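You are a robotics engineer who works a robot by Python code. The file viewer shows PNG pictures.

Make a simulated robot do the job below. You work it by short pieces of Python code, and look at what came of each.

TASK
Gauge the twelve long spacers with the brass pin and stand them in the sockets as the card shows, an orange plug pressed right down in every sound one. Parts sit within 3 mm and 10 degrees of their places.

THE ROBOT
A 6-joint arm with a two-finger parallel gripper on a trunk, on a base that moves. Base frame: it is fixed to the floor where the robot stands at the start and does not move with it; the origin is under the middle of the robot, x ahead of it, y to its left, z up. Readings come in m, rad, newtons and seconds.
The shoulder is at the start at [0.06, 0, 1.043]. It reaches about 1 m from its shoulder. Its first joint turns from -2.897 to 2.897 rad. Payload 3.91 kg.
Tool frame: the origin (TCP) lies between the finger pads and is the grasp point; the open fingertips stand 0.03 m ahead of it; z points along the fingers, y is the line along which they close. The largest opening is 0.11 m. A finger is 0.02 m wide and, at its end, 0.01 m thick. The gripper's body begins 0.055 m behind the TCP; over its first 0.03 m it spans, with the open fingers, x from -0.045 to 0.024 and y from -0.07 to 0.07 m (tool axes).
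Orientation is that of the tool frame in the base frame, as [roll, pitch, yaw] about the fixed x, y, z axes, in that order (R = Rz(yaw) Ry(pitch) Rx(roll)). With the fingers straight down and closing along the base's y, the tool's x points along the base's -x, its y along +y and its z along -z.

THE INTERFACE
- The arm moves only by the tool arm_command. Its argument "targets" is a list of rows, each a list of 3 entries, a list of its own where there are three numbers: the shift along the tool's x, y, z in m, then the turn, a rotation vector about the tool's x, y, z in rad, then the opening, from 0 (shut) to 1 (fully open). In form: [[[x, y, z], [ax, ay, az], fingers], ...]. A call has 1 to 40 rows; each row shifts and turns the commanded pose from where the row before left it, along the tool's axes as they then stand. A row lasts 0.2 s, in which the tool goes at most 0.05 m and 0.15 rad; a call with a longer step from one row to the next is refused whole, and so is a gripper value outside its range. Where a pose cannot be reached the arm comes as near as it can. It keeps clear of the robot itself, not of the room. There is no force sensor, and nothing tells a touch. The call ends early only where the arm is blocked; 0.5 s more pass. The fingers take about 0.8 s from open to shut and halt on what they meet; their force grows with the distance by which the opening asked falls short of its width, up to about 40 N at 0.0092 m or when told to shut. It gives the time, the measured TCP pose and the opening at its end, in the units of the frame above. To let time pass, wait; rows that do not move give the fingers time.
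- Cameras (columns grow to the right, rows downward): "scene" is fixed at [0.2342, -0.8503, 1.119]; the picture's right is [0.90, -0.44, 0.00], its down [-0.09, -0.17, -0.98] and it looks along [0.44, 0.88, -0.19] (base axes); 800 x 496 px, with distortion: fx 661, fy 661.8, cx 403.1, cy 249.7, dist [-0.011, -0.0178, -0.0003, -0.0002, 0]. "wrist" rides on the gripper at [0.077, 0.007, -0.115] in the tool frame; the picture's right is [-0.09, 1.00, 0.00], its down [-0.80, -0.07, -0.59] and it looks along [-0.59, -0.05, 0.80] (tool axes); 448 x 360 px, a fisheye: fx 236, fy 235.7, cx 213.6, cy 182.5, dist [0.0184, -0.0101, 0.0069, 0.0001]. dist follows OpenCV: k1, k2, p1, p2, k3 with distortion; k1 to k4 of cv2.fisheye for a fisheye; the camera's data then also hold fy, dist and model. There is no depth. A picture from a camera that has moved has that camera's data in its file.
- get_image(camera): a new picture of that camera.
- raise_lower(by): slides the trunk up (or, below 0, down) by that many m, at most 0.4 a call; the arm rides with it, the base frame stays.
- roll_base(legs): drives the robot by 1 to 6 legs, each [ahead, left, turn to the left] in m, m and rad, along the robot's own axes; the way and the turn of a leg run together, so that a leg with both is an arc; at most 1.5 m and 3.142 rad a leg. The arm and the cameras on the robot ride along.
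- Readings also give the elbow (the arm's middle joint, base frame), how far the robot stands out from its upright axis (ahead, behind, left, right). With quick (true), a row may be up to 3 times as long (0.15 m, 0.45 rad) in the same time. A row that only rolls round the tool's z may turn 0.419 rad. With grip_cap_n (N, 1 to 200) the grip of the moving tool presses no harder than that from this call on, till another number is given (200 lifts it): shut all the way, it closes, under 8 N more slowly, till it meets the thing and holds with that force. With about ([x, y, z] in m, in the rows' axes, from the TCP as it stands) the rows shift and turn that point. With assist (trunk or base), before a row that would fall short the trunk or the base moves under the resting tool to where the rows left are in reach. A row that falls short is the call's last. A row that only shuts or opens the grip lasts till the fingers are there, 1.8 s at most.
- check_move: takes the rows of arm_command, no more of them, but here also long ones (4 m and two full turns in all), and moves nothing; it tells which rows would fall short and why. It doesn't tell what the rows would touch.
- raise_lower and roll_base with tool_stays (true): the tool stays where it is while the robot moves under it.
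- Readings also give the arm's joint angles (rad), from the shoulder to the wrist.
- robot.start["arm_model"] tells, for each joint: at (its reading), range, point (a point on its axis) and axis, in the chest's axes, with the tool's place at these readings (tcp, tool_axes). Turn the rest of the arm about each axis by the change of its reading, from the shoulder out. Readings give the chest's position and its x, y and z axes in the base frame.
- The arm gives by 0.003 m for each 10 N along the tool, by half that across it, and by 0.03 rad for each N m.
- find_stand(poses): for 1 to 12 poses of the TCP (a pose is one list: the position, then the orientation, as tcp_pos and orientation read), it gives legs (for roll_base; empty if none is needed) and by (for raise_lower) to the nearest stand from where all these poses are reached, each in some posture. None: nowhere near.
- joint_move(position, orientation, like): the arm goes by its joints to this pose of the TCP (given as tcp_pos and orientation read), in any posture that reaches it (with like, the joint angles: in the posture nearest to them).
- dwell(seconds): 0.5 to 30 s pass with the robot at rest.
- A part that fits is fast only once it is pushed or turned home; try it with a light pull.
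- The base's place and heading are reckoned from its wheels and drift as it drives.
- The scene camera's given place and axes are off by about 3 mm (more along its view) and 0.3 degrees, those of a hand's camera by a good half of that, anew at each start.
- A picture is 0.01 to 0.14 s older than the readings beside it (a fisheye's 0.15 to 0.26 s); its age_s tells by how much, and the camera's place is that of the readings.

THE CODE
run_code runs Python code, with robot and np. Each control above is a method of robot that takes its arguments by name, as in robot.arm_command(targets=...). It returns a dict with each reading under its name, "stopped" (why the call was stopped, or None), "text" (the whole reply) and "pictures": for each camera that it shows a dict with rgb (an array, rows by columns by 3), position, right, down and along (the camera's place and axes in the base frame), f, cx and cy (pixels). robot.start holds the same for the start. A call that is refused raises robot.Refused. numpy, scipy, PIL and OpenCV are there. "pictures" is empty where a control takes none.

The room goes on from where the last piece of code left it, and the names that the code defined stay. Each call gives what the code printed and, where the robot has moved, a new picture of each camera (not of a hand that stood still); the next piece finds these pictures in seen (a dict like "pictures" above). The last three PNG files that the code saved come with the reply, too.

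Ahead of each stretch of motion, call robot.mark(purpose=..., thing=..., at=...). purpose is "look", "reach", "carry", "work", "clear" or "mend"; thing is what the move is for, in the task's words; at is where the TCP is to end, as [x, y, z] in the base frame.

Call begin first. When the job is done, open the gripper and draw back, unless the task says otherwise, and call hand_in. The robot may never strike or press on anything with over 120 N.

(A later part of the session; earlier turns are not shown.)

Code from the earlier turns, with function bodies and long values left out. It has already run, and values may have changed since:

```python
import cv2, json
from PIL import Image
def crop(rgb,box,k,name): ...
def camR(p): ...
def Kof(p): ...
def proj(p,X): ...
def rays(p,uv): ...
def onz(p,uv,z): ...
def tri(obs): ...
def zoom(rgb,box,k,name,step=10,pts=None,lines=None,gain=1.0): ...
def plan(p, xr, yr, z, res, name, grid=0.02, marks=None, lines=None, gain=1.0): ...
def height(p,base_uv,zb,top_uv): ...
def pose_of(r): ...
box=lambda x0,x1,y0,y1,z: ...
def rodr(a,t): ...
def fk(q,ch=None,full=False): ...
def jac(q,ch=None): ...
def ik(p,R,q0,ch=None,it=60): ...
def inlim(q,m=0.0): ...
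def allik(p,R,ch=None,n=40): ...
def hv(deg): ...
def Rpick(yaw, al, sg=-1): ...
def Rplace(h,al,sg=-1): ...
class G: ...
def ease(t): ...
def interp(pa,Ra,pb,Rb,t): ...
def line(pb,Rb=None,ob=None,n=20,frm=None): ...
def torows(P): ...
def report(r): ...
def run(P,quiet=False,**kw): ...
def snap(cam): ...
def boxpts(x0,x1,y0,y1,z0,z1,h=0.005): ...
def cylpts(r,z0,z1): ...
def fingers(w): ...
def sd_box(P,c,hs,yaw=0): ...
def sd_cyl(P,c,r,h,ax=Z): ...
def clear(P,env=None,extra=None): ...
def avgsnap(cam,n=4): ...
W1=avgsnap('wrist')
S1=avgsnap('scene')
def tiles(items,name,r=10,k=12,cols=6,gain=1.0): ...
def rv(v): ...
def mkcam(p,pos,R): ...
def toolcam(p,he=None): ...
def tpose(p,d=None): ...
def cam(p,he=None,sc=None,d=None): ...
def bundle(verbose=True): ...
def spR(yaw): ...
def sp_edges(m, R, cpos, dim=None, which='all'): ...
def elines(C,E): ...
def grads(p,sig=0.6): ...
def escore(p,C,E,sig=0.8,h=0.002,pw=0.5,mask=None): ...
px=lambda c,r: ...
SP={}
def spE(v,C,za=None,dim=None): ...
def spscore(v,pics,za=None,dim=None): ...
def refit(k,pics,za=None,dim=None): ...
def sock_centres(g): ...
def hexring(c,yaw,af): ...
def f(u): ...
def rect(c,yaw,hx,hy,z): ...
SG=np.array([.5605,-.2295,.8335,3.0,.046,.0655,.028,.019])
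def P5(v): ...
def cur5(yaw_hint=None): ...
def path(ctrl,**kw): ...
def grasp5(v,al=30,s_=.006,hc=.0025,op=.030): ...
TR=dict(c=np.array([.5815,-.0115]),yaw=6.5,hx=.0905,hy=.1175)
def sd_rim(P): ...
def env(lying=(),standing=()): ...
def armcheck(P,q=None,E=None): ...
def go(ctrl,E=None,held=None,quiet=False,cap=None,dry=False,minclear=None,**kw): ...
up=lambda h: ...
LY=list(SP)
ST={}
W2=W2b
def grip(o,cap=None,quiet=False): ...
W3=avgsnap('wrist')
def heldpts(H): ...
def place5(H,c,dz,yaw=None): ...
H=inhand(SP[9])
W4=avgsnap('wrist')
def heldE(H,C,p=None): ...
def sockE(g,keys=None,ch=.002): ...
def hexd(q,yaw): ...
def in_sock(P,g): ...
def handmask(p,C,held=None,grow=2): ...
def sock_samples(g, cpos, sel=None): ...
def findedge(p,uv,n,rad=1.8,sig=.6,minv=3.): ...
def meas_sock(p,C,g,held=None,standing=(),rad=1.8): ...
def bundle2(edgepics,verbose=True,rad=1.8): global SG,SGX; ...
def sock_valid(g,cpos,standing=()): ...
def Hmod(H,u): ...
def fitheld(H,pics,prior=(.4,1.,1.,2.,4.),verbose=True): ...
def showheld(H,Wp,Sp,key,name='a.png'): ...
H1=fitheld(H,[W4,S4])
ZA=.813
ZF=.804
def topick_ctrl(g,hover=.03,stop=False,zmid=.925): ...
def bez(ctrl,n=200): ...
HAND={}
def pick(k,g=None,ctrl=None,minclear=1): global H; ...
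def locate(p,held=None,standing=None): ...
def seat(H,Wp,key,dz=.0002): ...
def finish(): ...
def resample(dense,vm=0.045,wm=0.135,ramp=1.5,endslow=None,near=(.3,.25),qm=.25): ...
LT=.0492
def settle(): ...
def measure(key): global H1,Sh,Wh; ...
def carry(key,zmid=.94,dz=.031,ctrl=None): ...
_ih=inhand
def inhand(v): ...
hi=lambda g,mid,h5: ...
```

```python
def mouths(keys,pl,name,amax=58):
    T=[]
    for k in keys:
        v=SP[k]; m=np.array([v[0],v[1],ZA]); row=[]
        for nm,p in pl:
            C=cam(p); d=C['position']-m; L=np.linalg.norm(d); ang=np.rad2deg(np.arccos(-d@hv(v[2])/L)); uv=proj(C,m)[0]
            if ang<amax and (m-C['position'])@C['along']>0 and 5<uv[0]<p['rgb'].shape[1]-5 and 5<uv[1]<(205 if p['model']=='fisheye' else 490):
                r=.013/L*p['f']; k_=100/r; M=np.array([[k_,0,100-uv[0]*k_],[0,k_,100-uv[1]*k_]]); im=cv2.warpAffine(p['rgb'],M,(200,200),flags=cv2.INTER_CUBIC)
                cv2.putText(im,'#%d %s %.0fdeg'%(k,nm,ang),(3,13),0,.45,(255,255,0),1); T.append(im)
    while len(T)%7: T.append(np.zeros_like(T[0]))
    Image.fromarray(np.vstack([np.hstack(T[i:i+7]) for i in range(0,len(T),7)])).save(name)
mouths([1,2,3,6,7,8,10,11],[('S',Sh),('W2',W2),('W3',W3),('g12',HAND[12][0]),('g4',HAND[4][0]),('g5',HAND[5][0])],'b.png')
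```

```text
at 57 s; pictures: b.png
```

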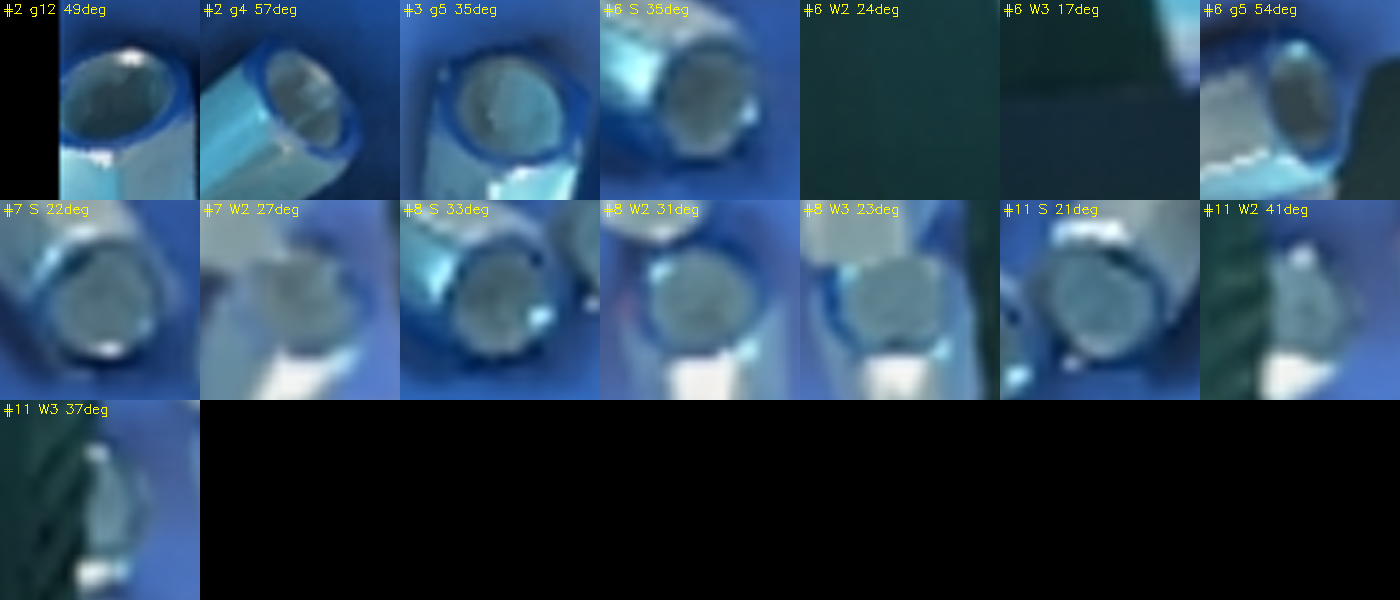

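```python
finish()
for nm,p in (('g12',HAND[12][0]),('g4',HAND[4][0]),('g5',HAND[5][0])):
    C=cam(p); zoom(p['rgb'],(0,0,448,210),3.3,{'g12':'x.png','g4':'b.png','g5':'c.png'}[nm],lines=sum([elines(C,spE(SP[k],C)) for k in LY],[])+elines(C,rect(TR['c'],TR['yaw'],TR['hx']-.0013,TR['hy']-.0013,.813)),step=20)
```

```text
move mm [  0.6  -0.7 -30.7]
t 58.1 tcp [ 0.6593 -0.3616  0.8624] err mm [-0.9 -3.7 -0.6] rot err deg [0.02 0.08 0.01] w 0.0214 q [ 0.29  1.21  1.27 -1.46  0.96 -0.79] chest z 1.0418
at 59 s; pictures: scene, wrist, x.png, b.png, c.png
```

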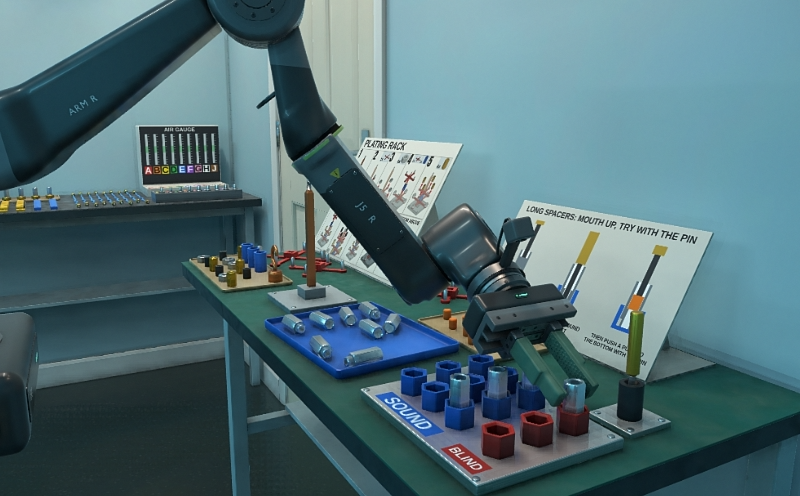

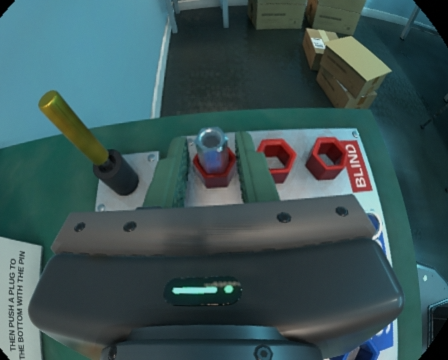

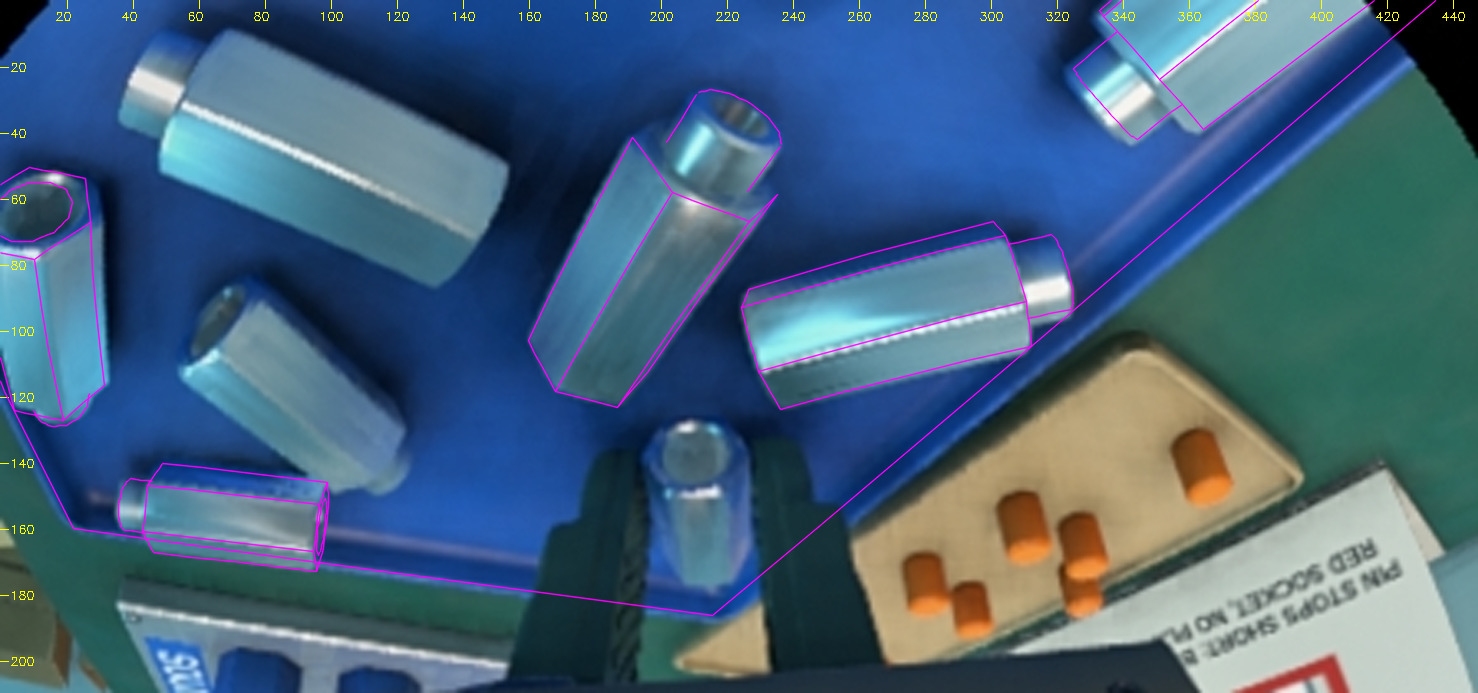

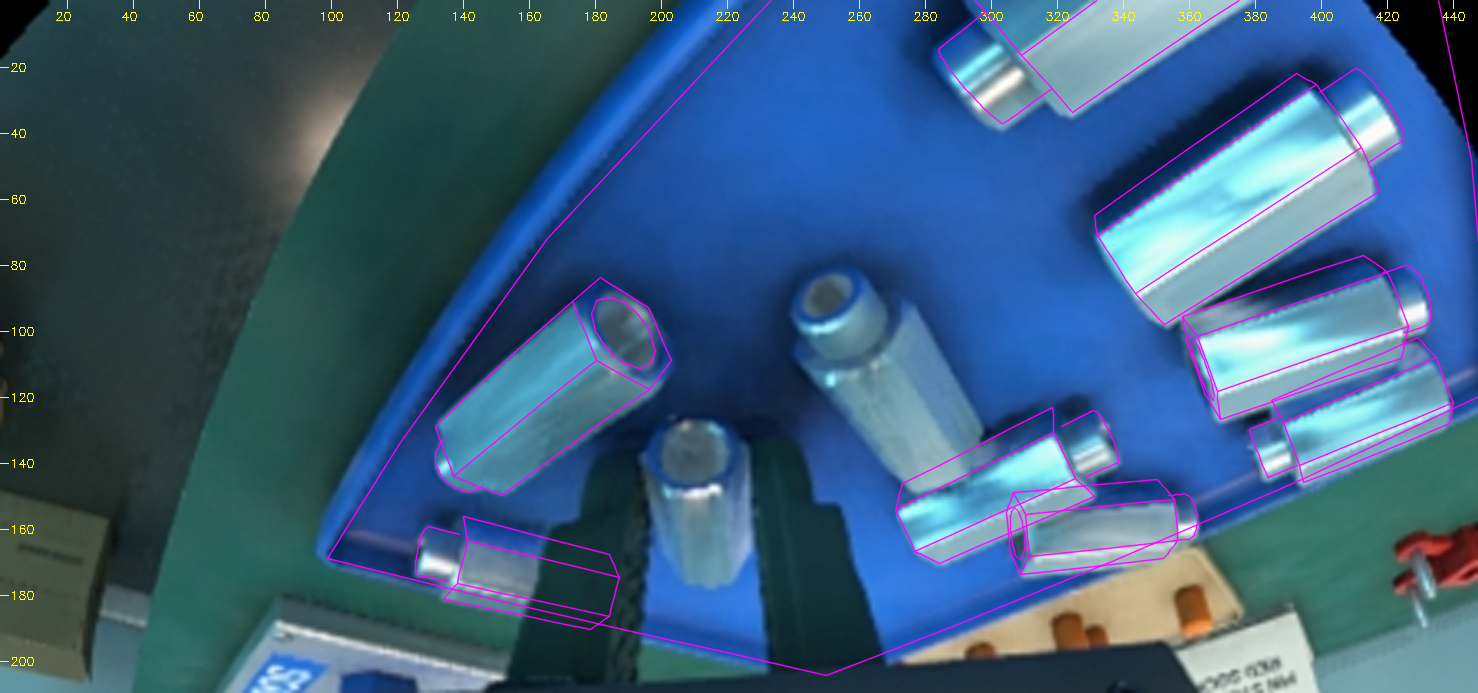

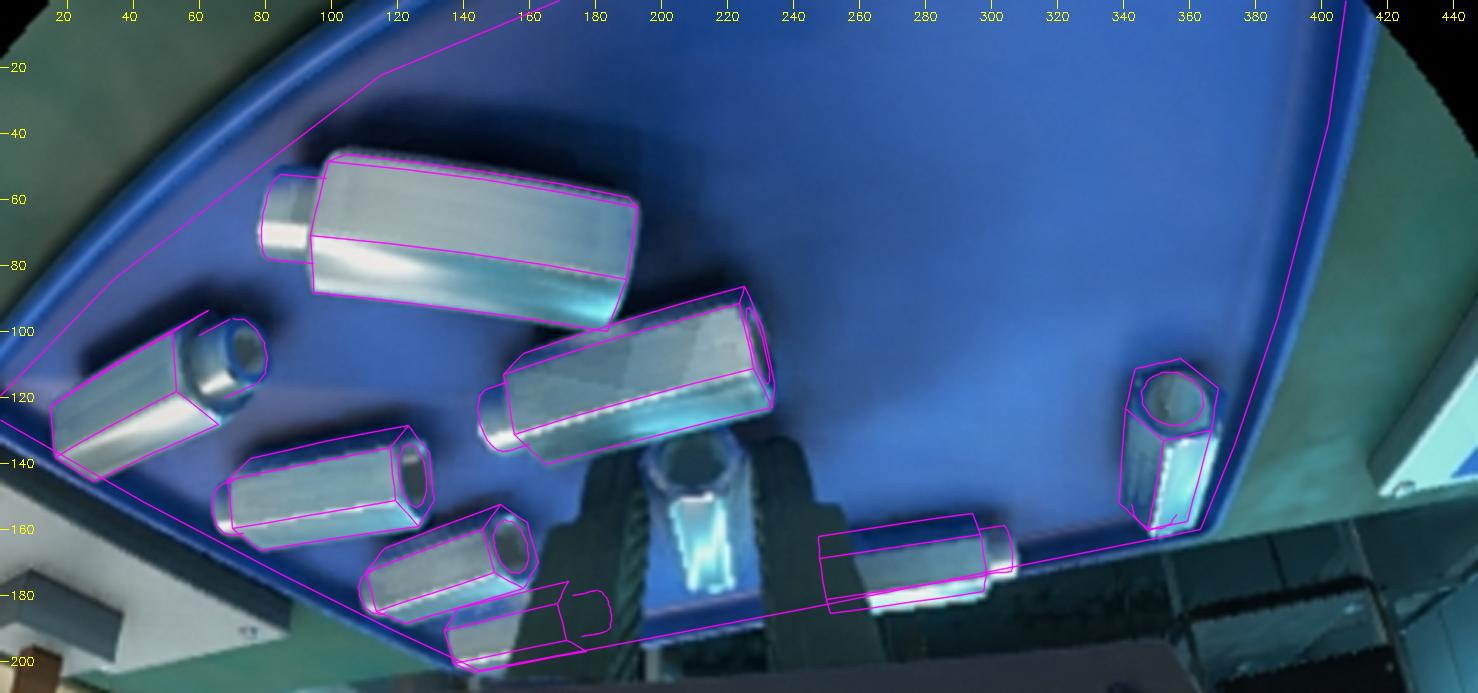

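```python
allp=[(W1,cam(W1),1.5),(S1,cam(S1),1),(W2,cam(W2),1.),(HAND[12][0],cam(HAND[12][0]),1.5),(HAND[4][0],cam(HAND[4][0]),1.5),(HAND[5][0],cam(HAND[5][0]),1.)]
for k,ii in ((2,(0,1,2,4)),(3,(0,1,2,3,5)),(6,(0,1,5)),(7,(0,1,4,5)),(10,(0,1,5)),(1,(0,1,2))):
    v=refit(k,[allp[i] for i in ii]); print(k,(v-SP[k])*[1000,1000,1]); SP[k]=v
outl=[[e[0],e[1]] for k in LY for v in [SP[k]] for e in sp_edges(np.array([v[0],v[1],ZA]),spR(v[2]),np.array([v[0],v[1],50]))]+[[e[0],e[1]] for e in rect(TR['c'],TR['yaw'],TR['hx']-.0013,TR['hy']-.0013,.813)]
ims=[plan(allp[i][1],(0.475,0.595),(-0.15,0.0),0.813,0.0002,None,grid=0.01,lines=outl,gain=1.3) for i in (0,2,4,5)]
Image.fromarray(np.vstack([np.hstack(ims[:2]),np.hstack(ims[2:])])).save('a.png')
ims=[plan(allp[i][1],(0.58,0.70),(-0.03,0.12),0.813,0.0002,None,grid=0.01,lines=outl,gain=1.3) for i in (0,3,4,5)]
Image.fromarray(np.vstack([np.hstack(ims[:2]),np.hstack(ims[2:])])).save('b.png')
```

```text
2 [ 0.4527 -0.2541 -0.6995]
3 [-0.6616 -0.4159 -0.751 ]
6 [-0.0598  0.2448 -0.0289]
7 [ 0.6592 -0.5457  0.6419]
10 [ 0.2115 -0.4088 -0.0536]
1 [ 0.0652 -0.4946 -0.0193]
at 59 s; pictures: a.png, b.png
```

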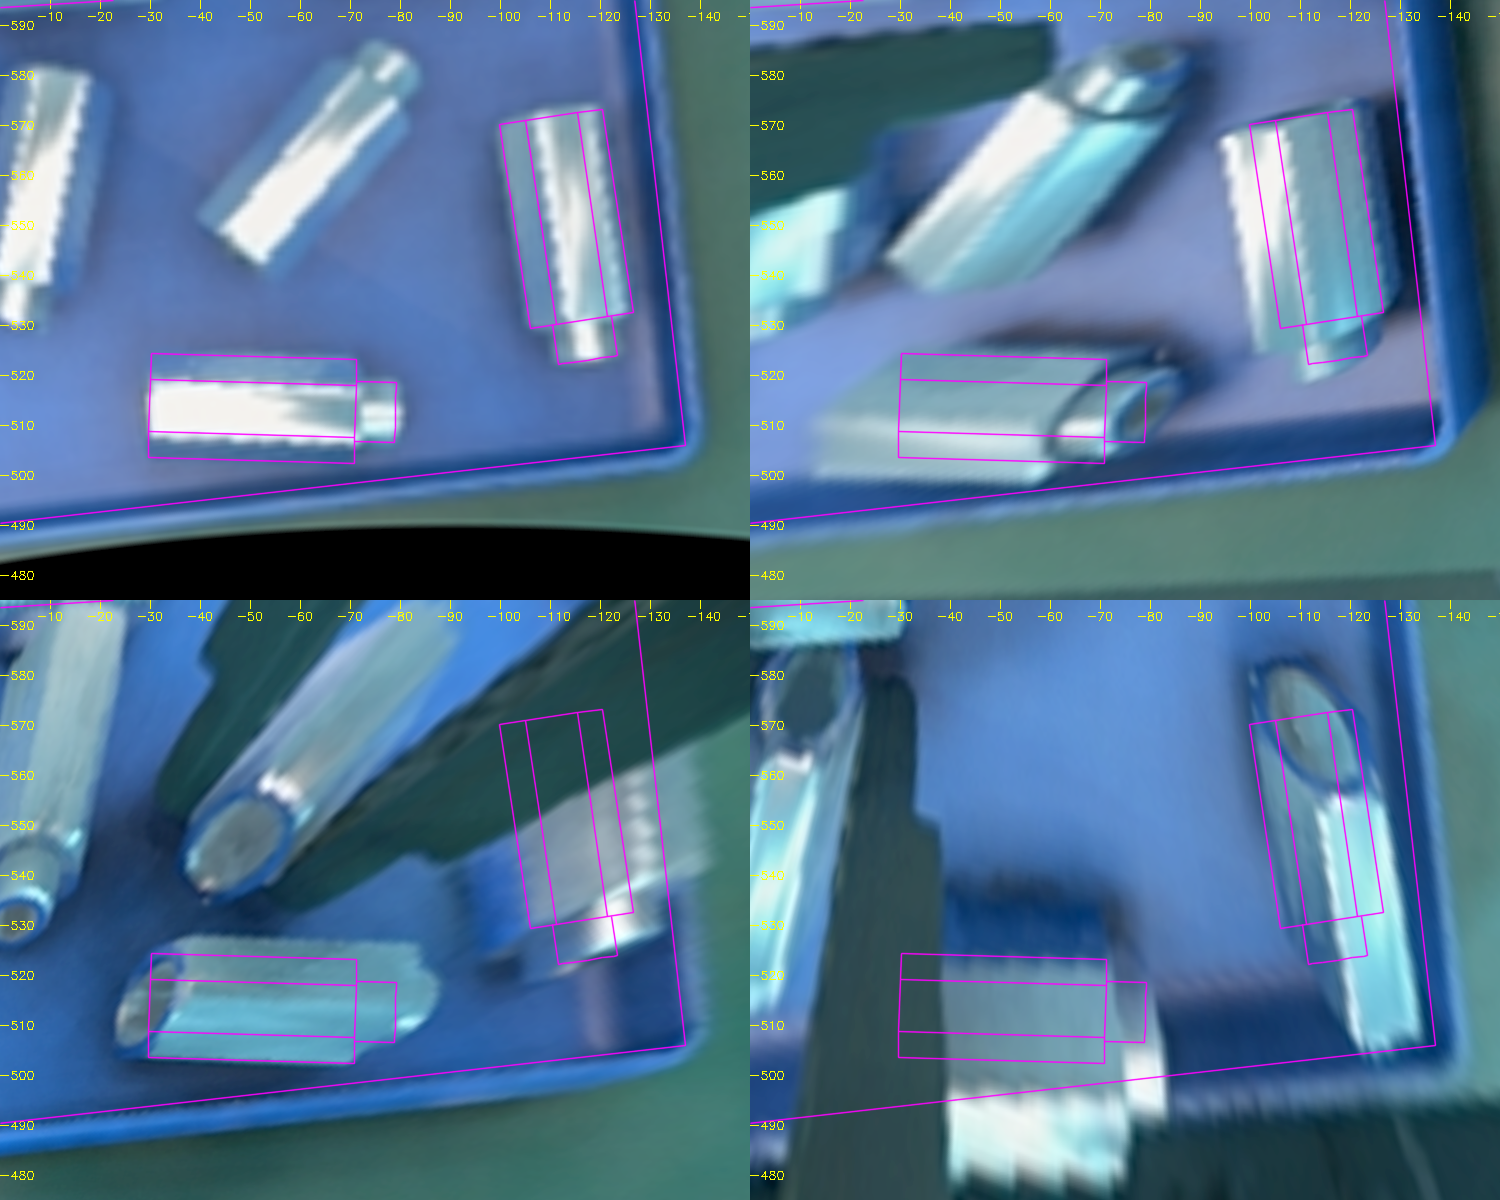

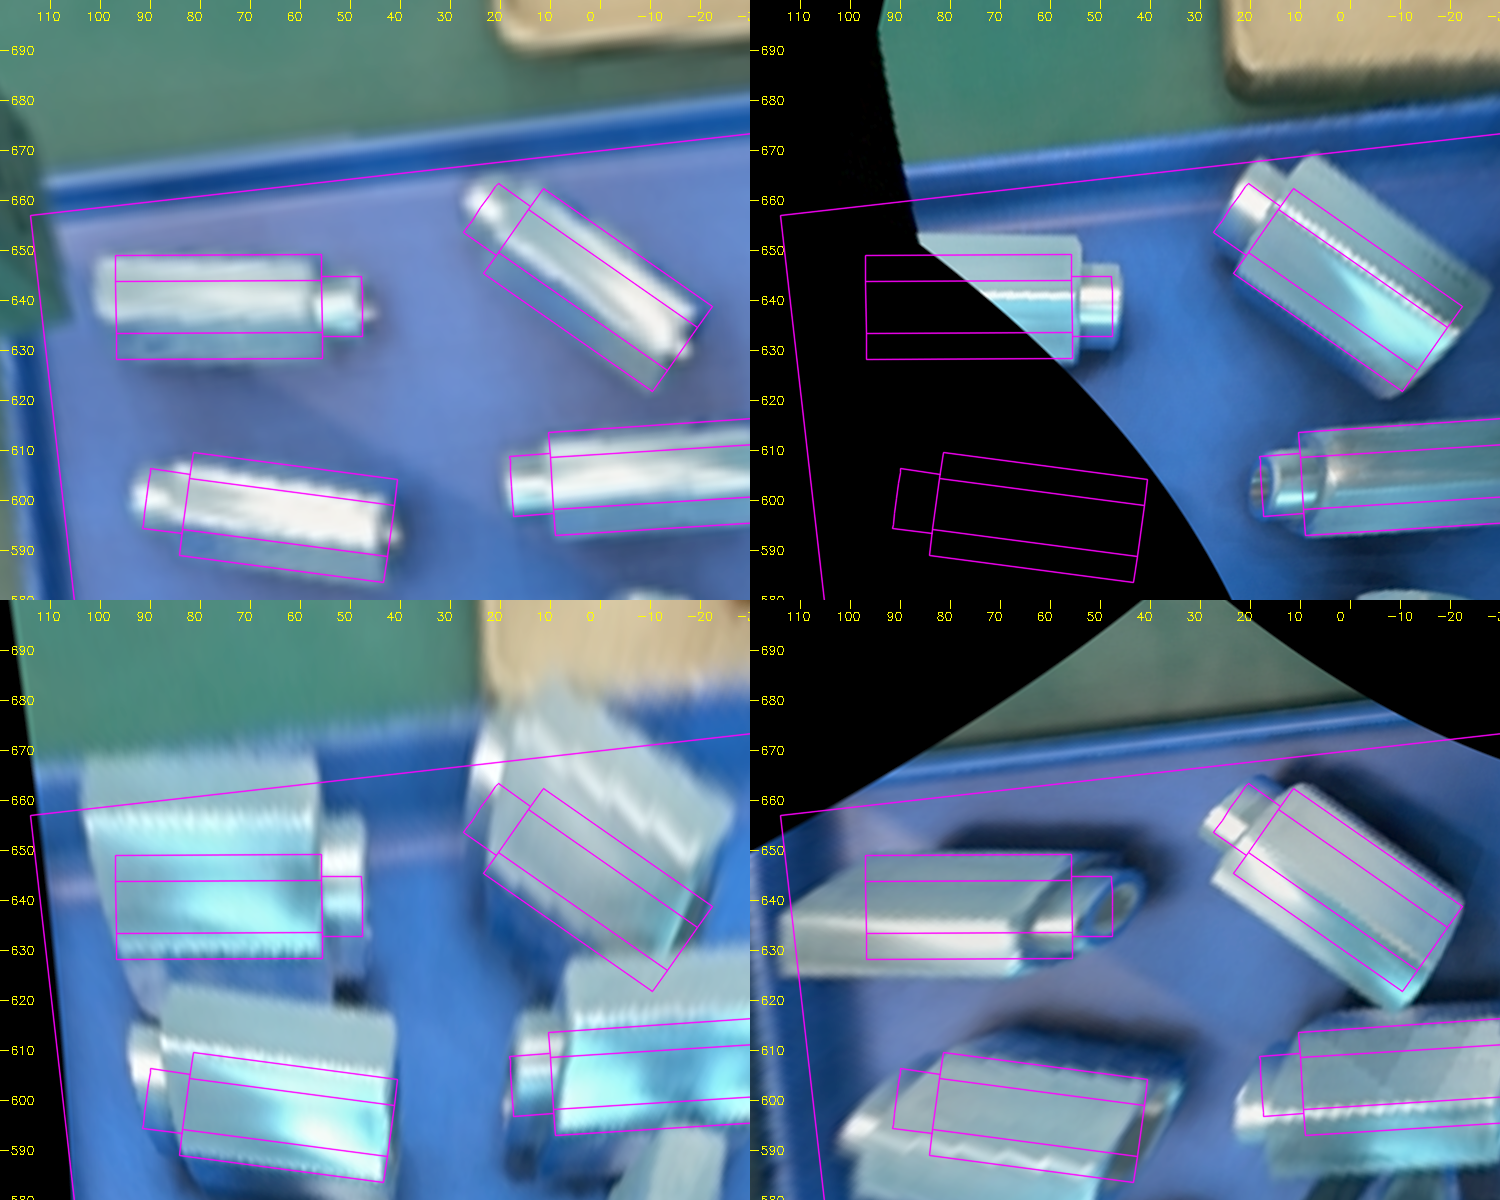

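```python
TR=dict(c=np.array([.5825,-.0103]),yaw=6.5,hx=.094,hy=.1198)
def end5(v,hyaw,op=.058,hc=.0025):
    c=np.array([v[0],v[1],0])+hv(v[2])*LT/2; return np.array([c[0],c[1],ZF+hc+.01,hyaw,0,op])
g=end5(SP[3],SP[3][2]+270)
robot.mark(purpose='reach',thing='long spacer by the tray wall',at=P5(g)[0].tolist())
ctrl=topick_ctrl(g,zmid=.93); ctrl[0]=ctrl[0]+up(.015); ctrl[0][5]=.034
go(ctrl,env([j for j in LY if j!=3],ST),minclear=1)
Wx=avgsnap('wrist',2);Cx=cam(Wx)
zoom(Wx['rgb'],(130,90,300,210),7,'a.png',lines=elines(Cx,spE(SP[3],Cx)))
grip(0,30)
```

```text
clear {'table/fing': (3.5, 13), 'standing/fing': (4.4, 0), 'rim/fing': (6.8, 13), 'sockets/fing': (9.6, 0)} {'n': 14, 'maxstep': [0.03, 0.1, 0.06, 0.18, 0.05, 0.12], 'lim': 0.85, 'j6min': 0.69, 'arm': {}}
t 62.2 tcp [ 0.547  -0.115   0.8354] err mm [-0.4 -1.2 -1.1] rot err deg [-0.    0.03 -0.34] w 0.0577 q [ 0.1   0.89  1.56 -0.    0.69 -1.82] chest z 1.0417 
t 63.0 tcp [ 0.5469 -0.1148  0.8356] err mm [-0.5 -1.  -0.9] rot err deg [-0.01  0.09 -0.34] w 0.0497 q [ 0.1   0.89  1.56 -0.    0.69 -1.82] chest z 1.0417
at 63 s; pictures: scene, wrist, a.png
```

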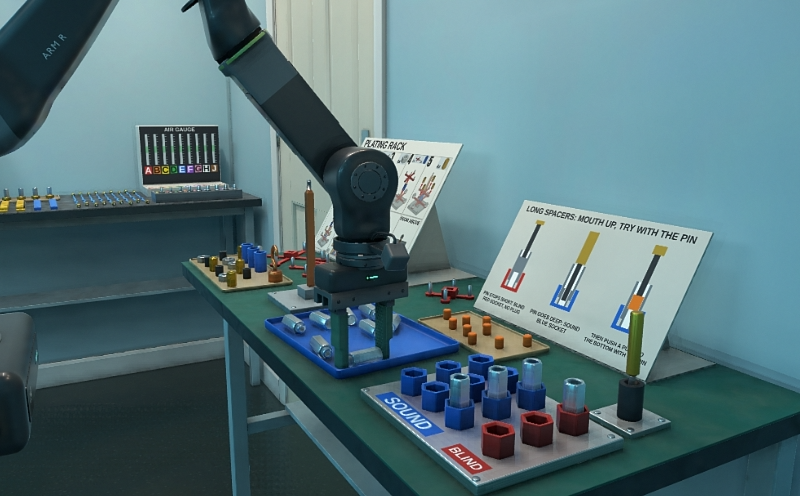

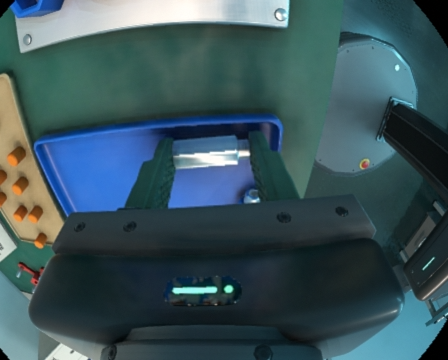

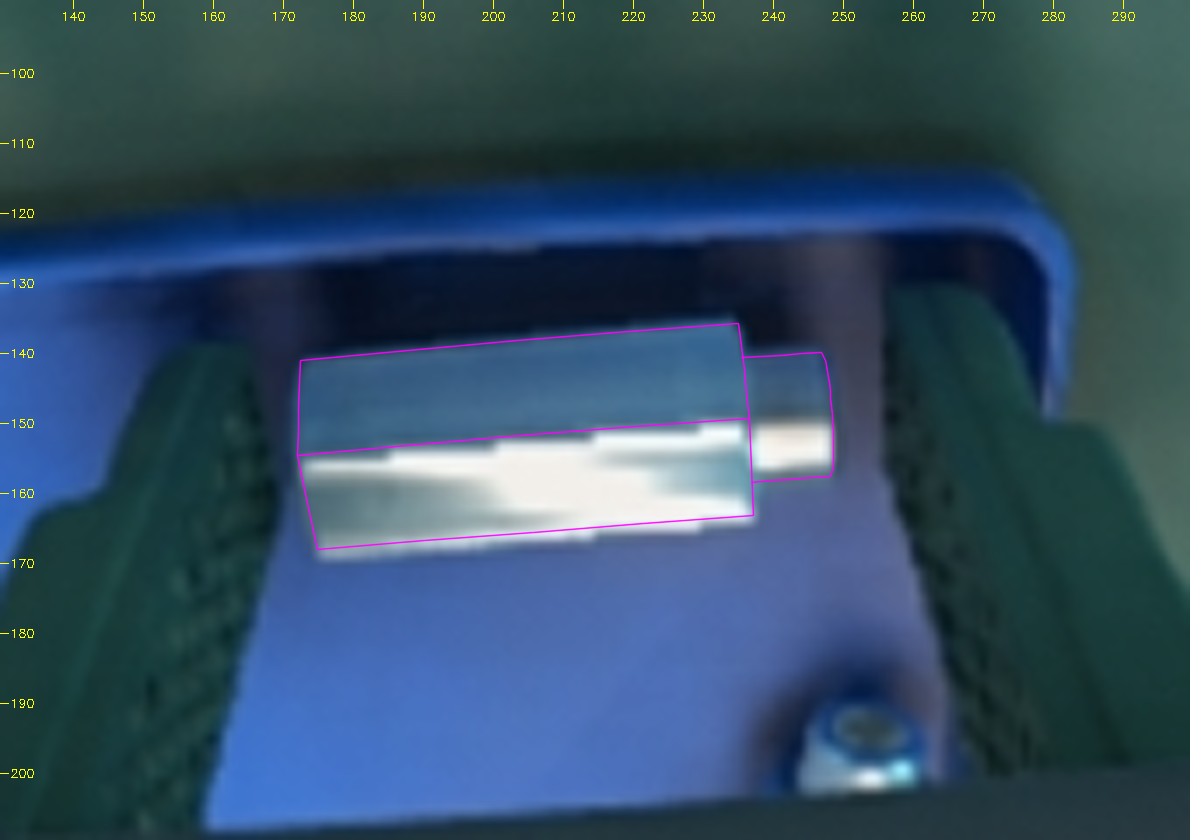

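```python
def relocate(k,cxy,hyaw,lift=.016):
    g=cur5(); t=g.copy(); t[:2]=cxy; t[3]=hyaw; t[2]+=.0003; m=G.cR.T@(np.array([SP[k][0],SP[k][1],ZA])-G.cp); hp=heldpts((m,G.cR.T@spR(SP[k][2])))
    E=env([j for j in LY if j!=k],ST); yaw=SP[k][2]+hyaw-g[3]
    robot.mark(purpose='carry',thing='long spacer, clear of the tray wall',at=P5(t)[0].tolist())
    g[5]=t[5]=0; P=path([g,g+up(lift),t+up(lift),t],near=(.3,.3)); c=clear([(p,R,.05/.11) for p,R,o in P],E,hp); print(c,armcheck(P,E=E)[0]); assert min(v[0] for v in c.values())>.5
    run(P); G.yaw=hyaw; grip(.057,quiet=True)
    SP[k]=np.array([*(np.array(cxy)-hv(yaw)[:2]*LT/2),yaw])
def regrasp_ctrl(g):
    c=cur5(); a=c+up(.035); m=(c+g)/2; m[2]=max(c[2],g[2])+.04; m[5]=.035; return [a,m,g+up(.038),g+up(.02),g]
relocate(3,(.567,-.078),35)
Wx=avgsnap('wrist',2);Cx=cam(Wx);Sx=avgsnap('scene',2)
v=refit(3,[(Wx,Cx,1.5),(Sx,cam(Sx),.5)]); print((v-SP[3])*[1000,1000,1])
zoom(Wx['rgb'],(130,90,300,210),7,'a.png',lines=elines(Cx,spE(SP[3],Cx)))
g=grasp5(SP[3]); P=go(regrasp_ctrl(g),env(LY,ST),dry=True)
```

```text
{'table/held': (np.float64(-0.1), 9), 'table/fing': (np.float64(3.8), 9), 'sp2/fing': (np.float64(5.8), 6), 'rim/fing': (np.float64(10.3), 0), 'rim/held': (np.float64(10.7), 0), 'sp2/held': (np.float64(16.5), 5)} {'n': 10, 'maxstep': [0.01, 0.01, 0.01, 0.0, 0.01, 0.14], 'lim': 1.1, 'j6min': 0.69, 'arm': {}}
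Traceback (most recent call last):
  File "code41", line 11, in <module>
    relocate(3,(.567,-.078),35)
    ~~~~~~~~^^^^^^^^^^^^^^^^^^^
  File "code41", line 6, in relocate
    g[5]=t[5]=0; P=path([g,g+up(lift),t+up(lift),t],near=(.3,.3)); c=clear([(p,R,.05/.11) for p,R,o in P],E,hp); print(c,armcheck(P,E=E)[0]); assert min(v[0] for v in c.values())>.5
                                                                                                                                                     ^^^^^^^^^^^^^^^^^^^^^^^^^^^^^^^^
AssertionError
at 63 s; pictures: none, as the robot has not moved
```

```python
def relocate(k,cxy,hyaw,lift=.016):
    g=cur5(); t=g.copy(); t[:2]=cxy; t[3]=hyaw; t[2]+=.0003; m=G.cR.T@(np.array([SP[k][0],SP[k][1],ZA])-G.cp); hp=heldpts((m,G.cR.T@spR(SP[k][2])))
    E=env([j for j in LY if j!=k],ST); yaw=SP[k][2]+hyaw-g[3]; yaw=(yaw+180)%360-180
    robot.mark(purpose='carry',thing='long spacer, to a free place in the tray',at=P5(t)[0].tolist())
    g[5]=t[5]=0; P=path([g,g+up(lift),t+up(lift),t],near=(.3,.3)); c=clear([(p,R,.05/.11) for p,R,o in P],E,hp); c.pop('table/held',0); print(c,armcheck(P,E=E)[0]); assert min(v[0] for v in c.values())>.5
    run(P); G.yaw=hyaw; grip(.057,quiet=True)
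    SP[k]=np.array([*(np.array(cxy)-hv(yaw)[:2]*LT/2),yaw])
relocate(3,(.569,-.078),35)
Wx=avgsnap('wrist',2);Cx=cam(Wx);Sx=avgsnap('scene',2)
v=refit(3,[(Wx,Cx,1.5),(Sx,cam(Sx),.5)]); print((v-SP[3])*[1000,1000,1])
zoom(Wx['rgb'],(130,90,300,210),7,'a.png',lines=elines(Cx,spE(SP[3],Cx)))
g=grasp5(SP[3]); P=go(regrasp_ctrl(g),env(LY,ST),dry=True)
```

```text
{'table/fing': (np.float64(3.8), 9), 'sp2/fing': (np.float64(7.2), 6), 'rim/fing': (np.float64(10.3), 1), 'rim/held': (np.float64(10.7), 0), 'sp2/held': (np.float64(17.6), 5)} {'n': 10, 'maxstep': [0.01, 0.01, 0.01, 0.0, 0.01, 0.14], 'lim': 1.1, 'j6min': 0.69, 'arm': {}}
t 65.3 tcp [ 0.5696 -0.0801  0.8351] err mm [ 0.6 -2.1 -1.7] rot err deg [0.14 0.17 0.04] w 0.0497 q [ 0.03  0.91  1.51  0.    0.72 -0.64] chest z 1.0417 
[-0.0978  0.3032  0.0231]
clear {'sp3/fing': (3.0, 0), 'table/fing': (3.5, 15)} {'n': 16, 'maxstep': [0.02, 0.05, 0.06, 0.06, 0.09, 0.19], 'lim': 0.47, 'j6min': 0.72, 'arm': {}}
at 67 s; pictures: scene, wrist, a.png
```

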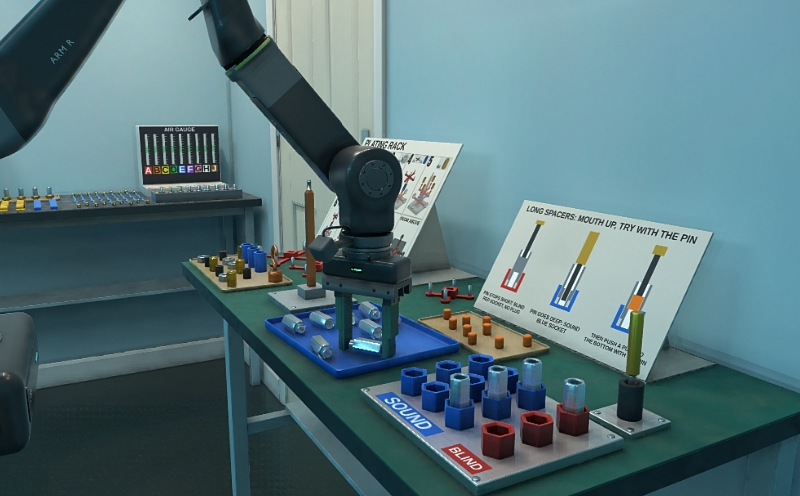

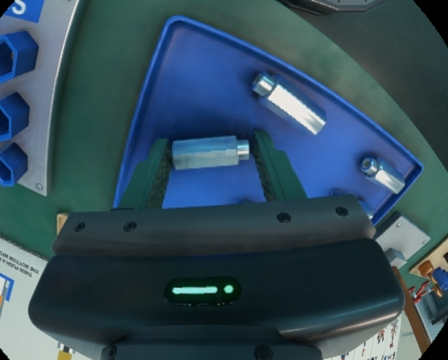

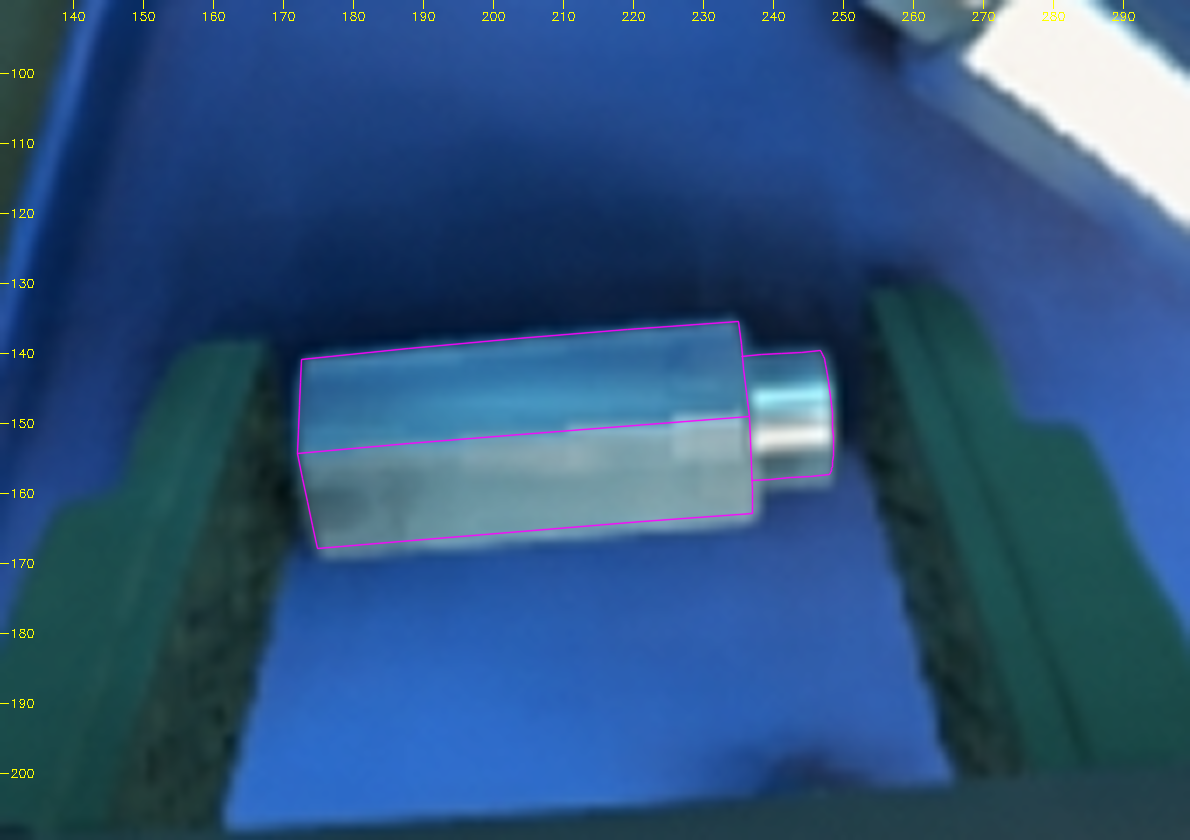

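```python
pick(3,ctrl=regrasp_ctrl(grasp5(SP[3])))
carry((3,1),ctrl=hi)
```

```text
clear {'table/fing': (3.5, 15)} {'n': 16, 'maxstep': [0.02, 0.05, 0.06, 0.06, 0.09, 0.19], 'lim': 0.47, 'j6min': 0.72, 'arm': {}}
t 70.1 tcp [ 0.582  -0.101   0.8371] err mm [-1.3 -2.6 -0.4] rot err deg [ 0.05 -0.13 -0.02] w 0.0308 q [ 0.21  1.08  1.12  0.36  1.35 -2.54] chest z 1.0417 
t 71.3 tcp [ 0.5821 -0.101   0.8372] err mm [-1.2 -2.6 -0.3] rot err deg [-0.04 -0.    0.01] w 0.0211 q [ 0.21  1.09  1.12  0.36  1.35 -2.54] chest z 1.0417 
clear {'table/held': (3.1, 0), 'sockets/held': (8.0, 17), 'table/fing': (8.0, 0)} {'n': 18, 'maxstep': [0.02, 0.08, 0.05, 0.21, 0.09, 0.2], 'lim': 0.46, 'j6min': 0.75, 'arm': {}}
t 75.4 tcp [ 0.6132 -0.3617  0.8925] err mm [-0.4 -2.5 -1.3] rot err deg [ 0.14 -0.01  0.05] w 0.021 q [ 0.32  1.09  1.45 -1.53  0.93 -0.72] chest z 1.0431 
pose offset [-0.28 -0.58 -0.13 -0.1   0.15  0.02] n 35 rms 0.26
held fit (across, normal, along mm; pitch, roll deg) [ 0.1   0.15  1.3  -1.67 -1.1 ] -8.78 -7.5
shoulder - socket [-0.466   0.7614 15.3954] axis [-0.0018  0.029  -0.9996]
at 76 s; pictures: scene, wrist, g.png, a.png
```

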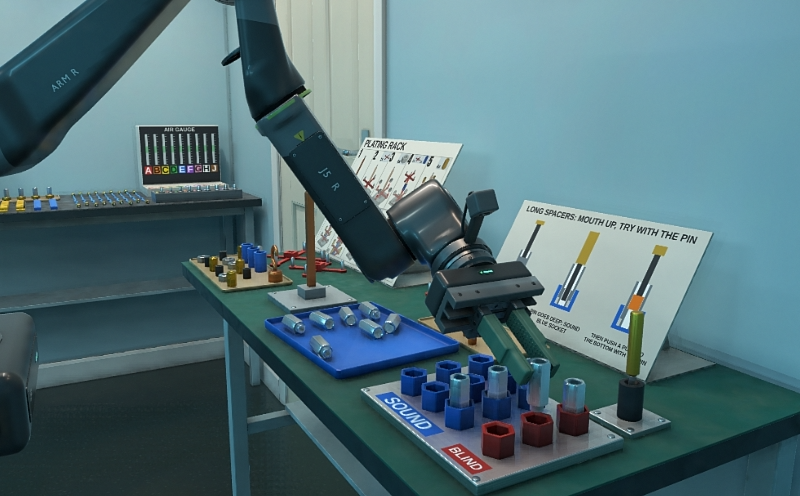

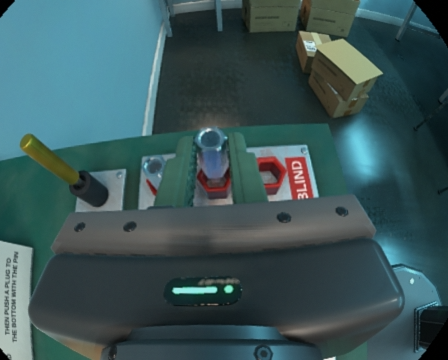

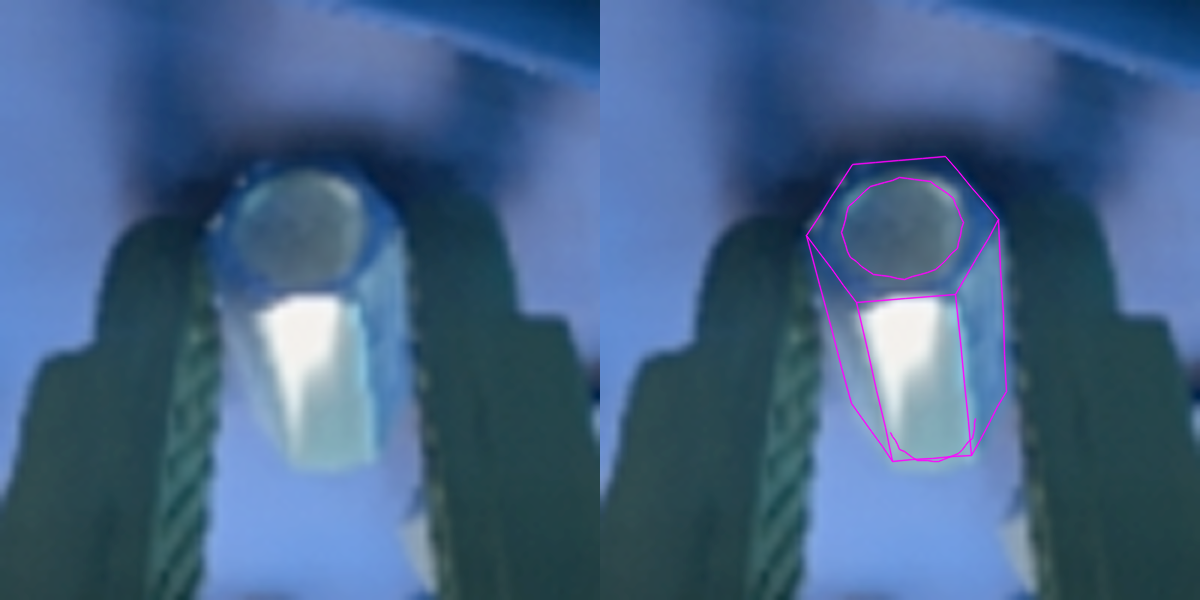

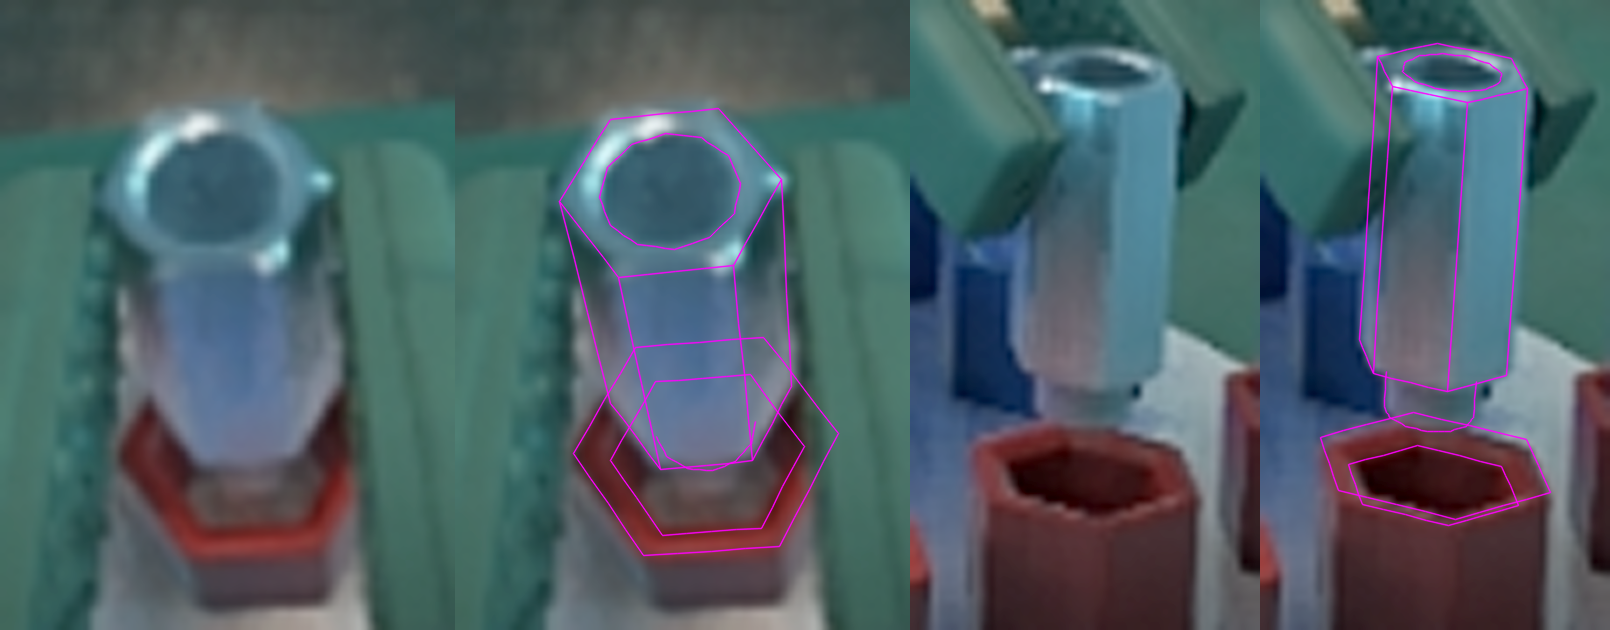

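```python
H=H1
def ctrl_(g,mid,h5): return [g+up(.045),(g+h5)/2+up(.05),h5+up(.045),h5]
carry((1,2),ctrl=ctrl_)
L=[proj(cam(Sh),G.cp+np.array(b)@G.cR.T) for b in [box(-.045,-.024,-.035,.035,-.065),box(-.045,-.024,-.035,.035,-.105),box(-.024,.024,-.055,.055,-.06)]]
zoom(Sh['rgb'],(380,190,560,380),6,'b.png',lines=L,gain=1.9)
```

```text
clear {'sockets/held': (8.0, 7)} {'n': 8, 'maxstep': [0.08, 0.04, 0.02, 0.07, 0.06, 0.04], 'lim': 0.91, 'j6min': 0.93, 'arm': {}}
t 77.9 tcp [ 0.6535 -0.25    0.8934] err mm [-1.2 -2.9 -0.9] rot err deg [ 0.21 -0.06 -0.3 ] w 0.021 q [ 0.09  1.12  1.39 -1.35  1.09 -0.72] chest z 1.0431 
pose offset [ 0.24  0.15 -0.34  2.66 -2.64 -2.98] n 198 rms 0.42
held fit (across, normal, along mm; pitch, roll deg) [-0.    0.45 -0.56  0.67 -0.  ] -8.72 -8.66
shoulder - socket [ 0.272   0.2392 16.9589] axis [ 0.0031 -0.009  -1.    ]
at 78 s; pictures: scene, wrist, a.png, b.png
```

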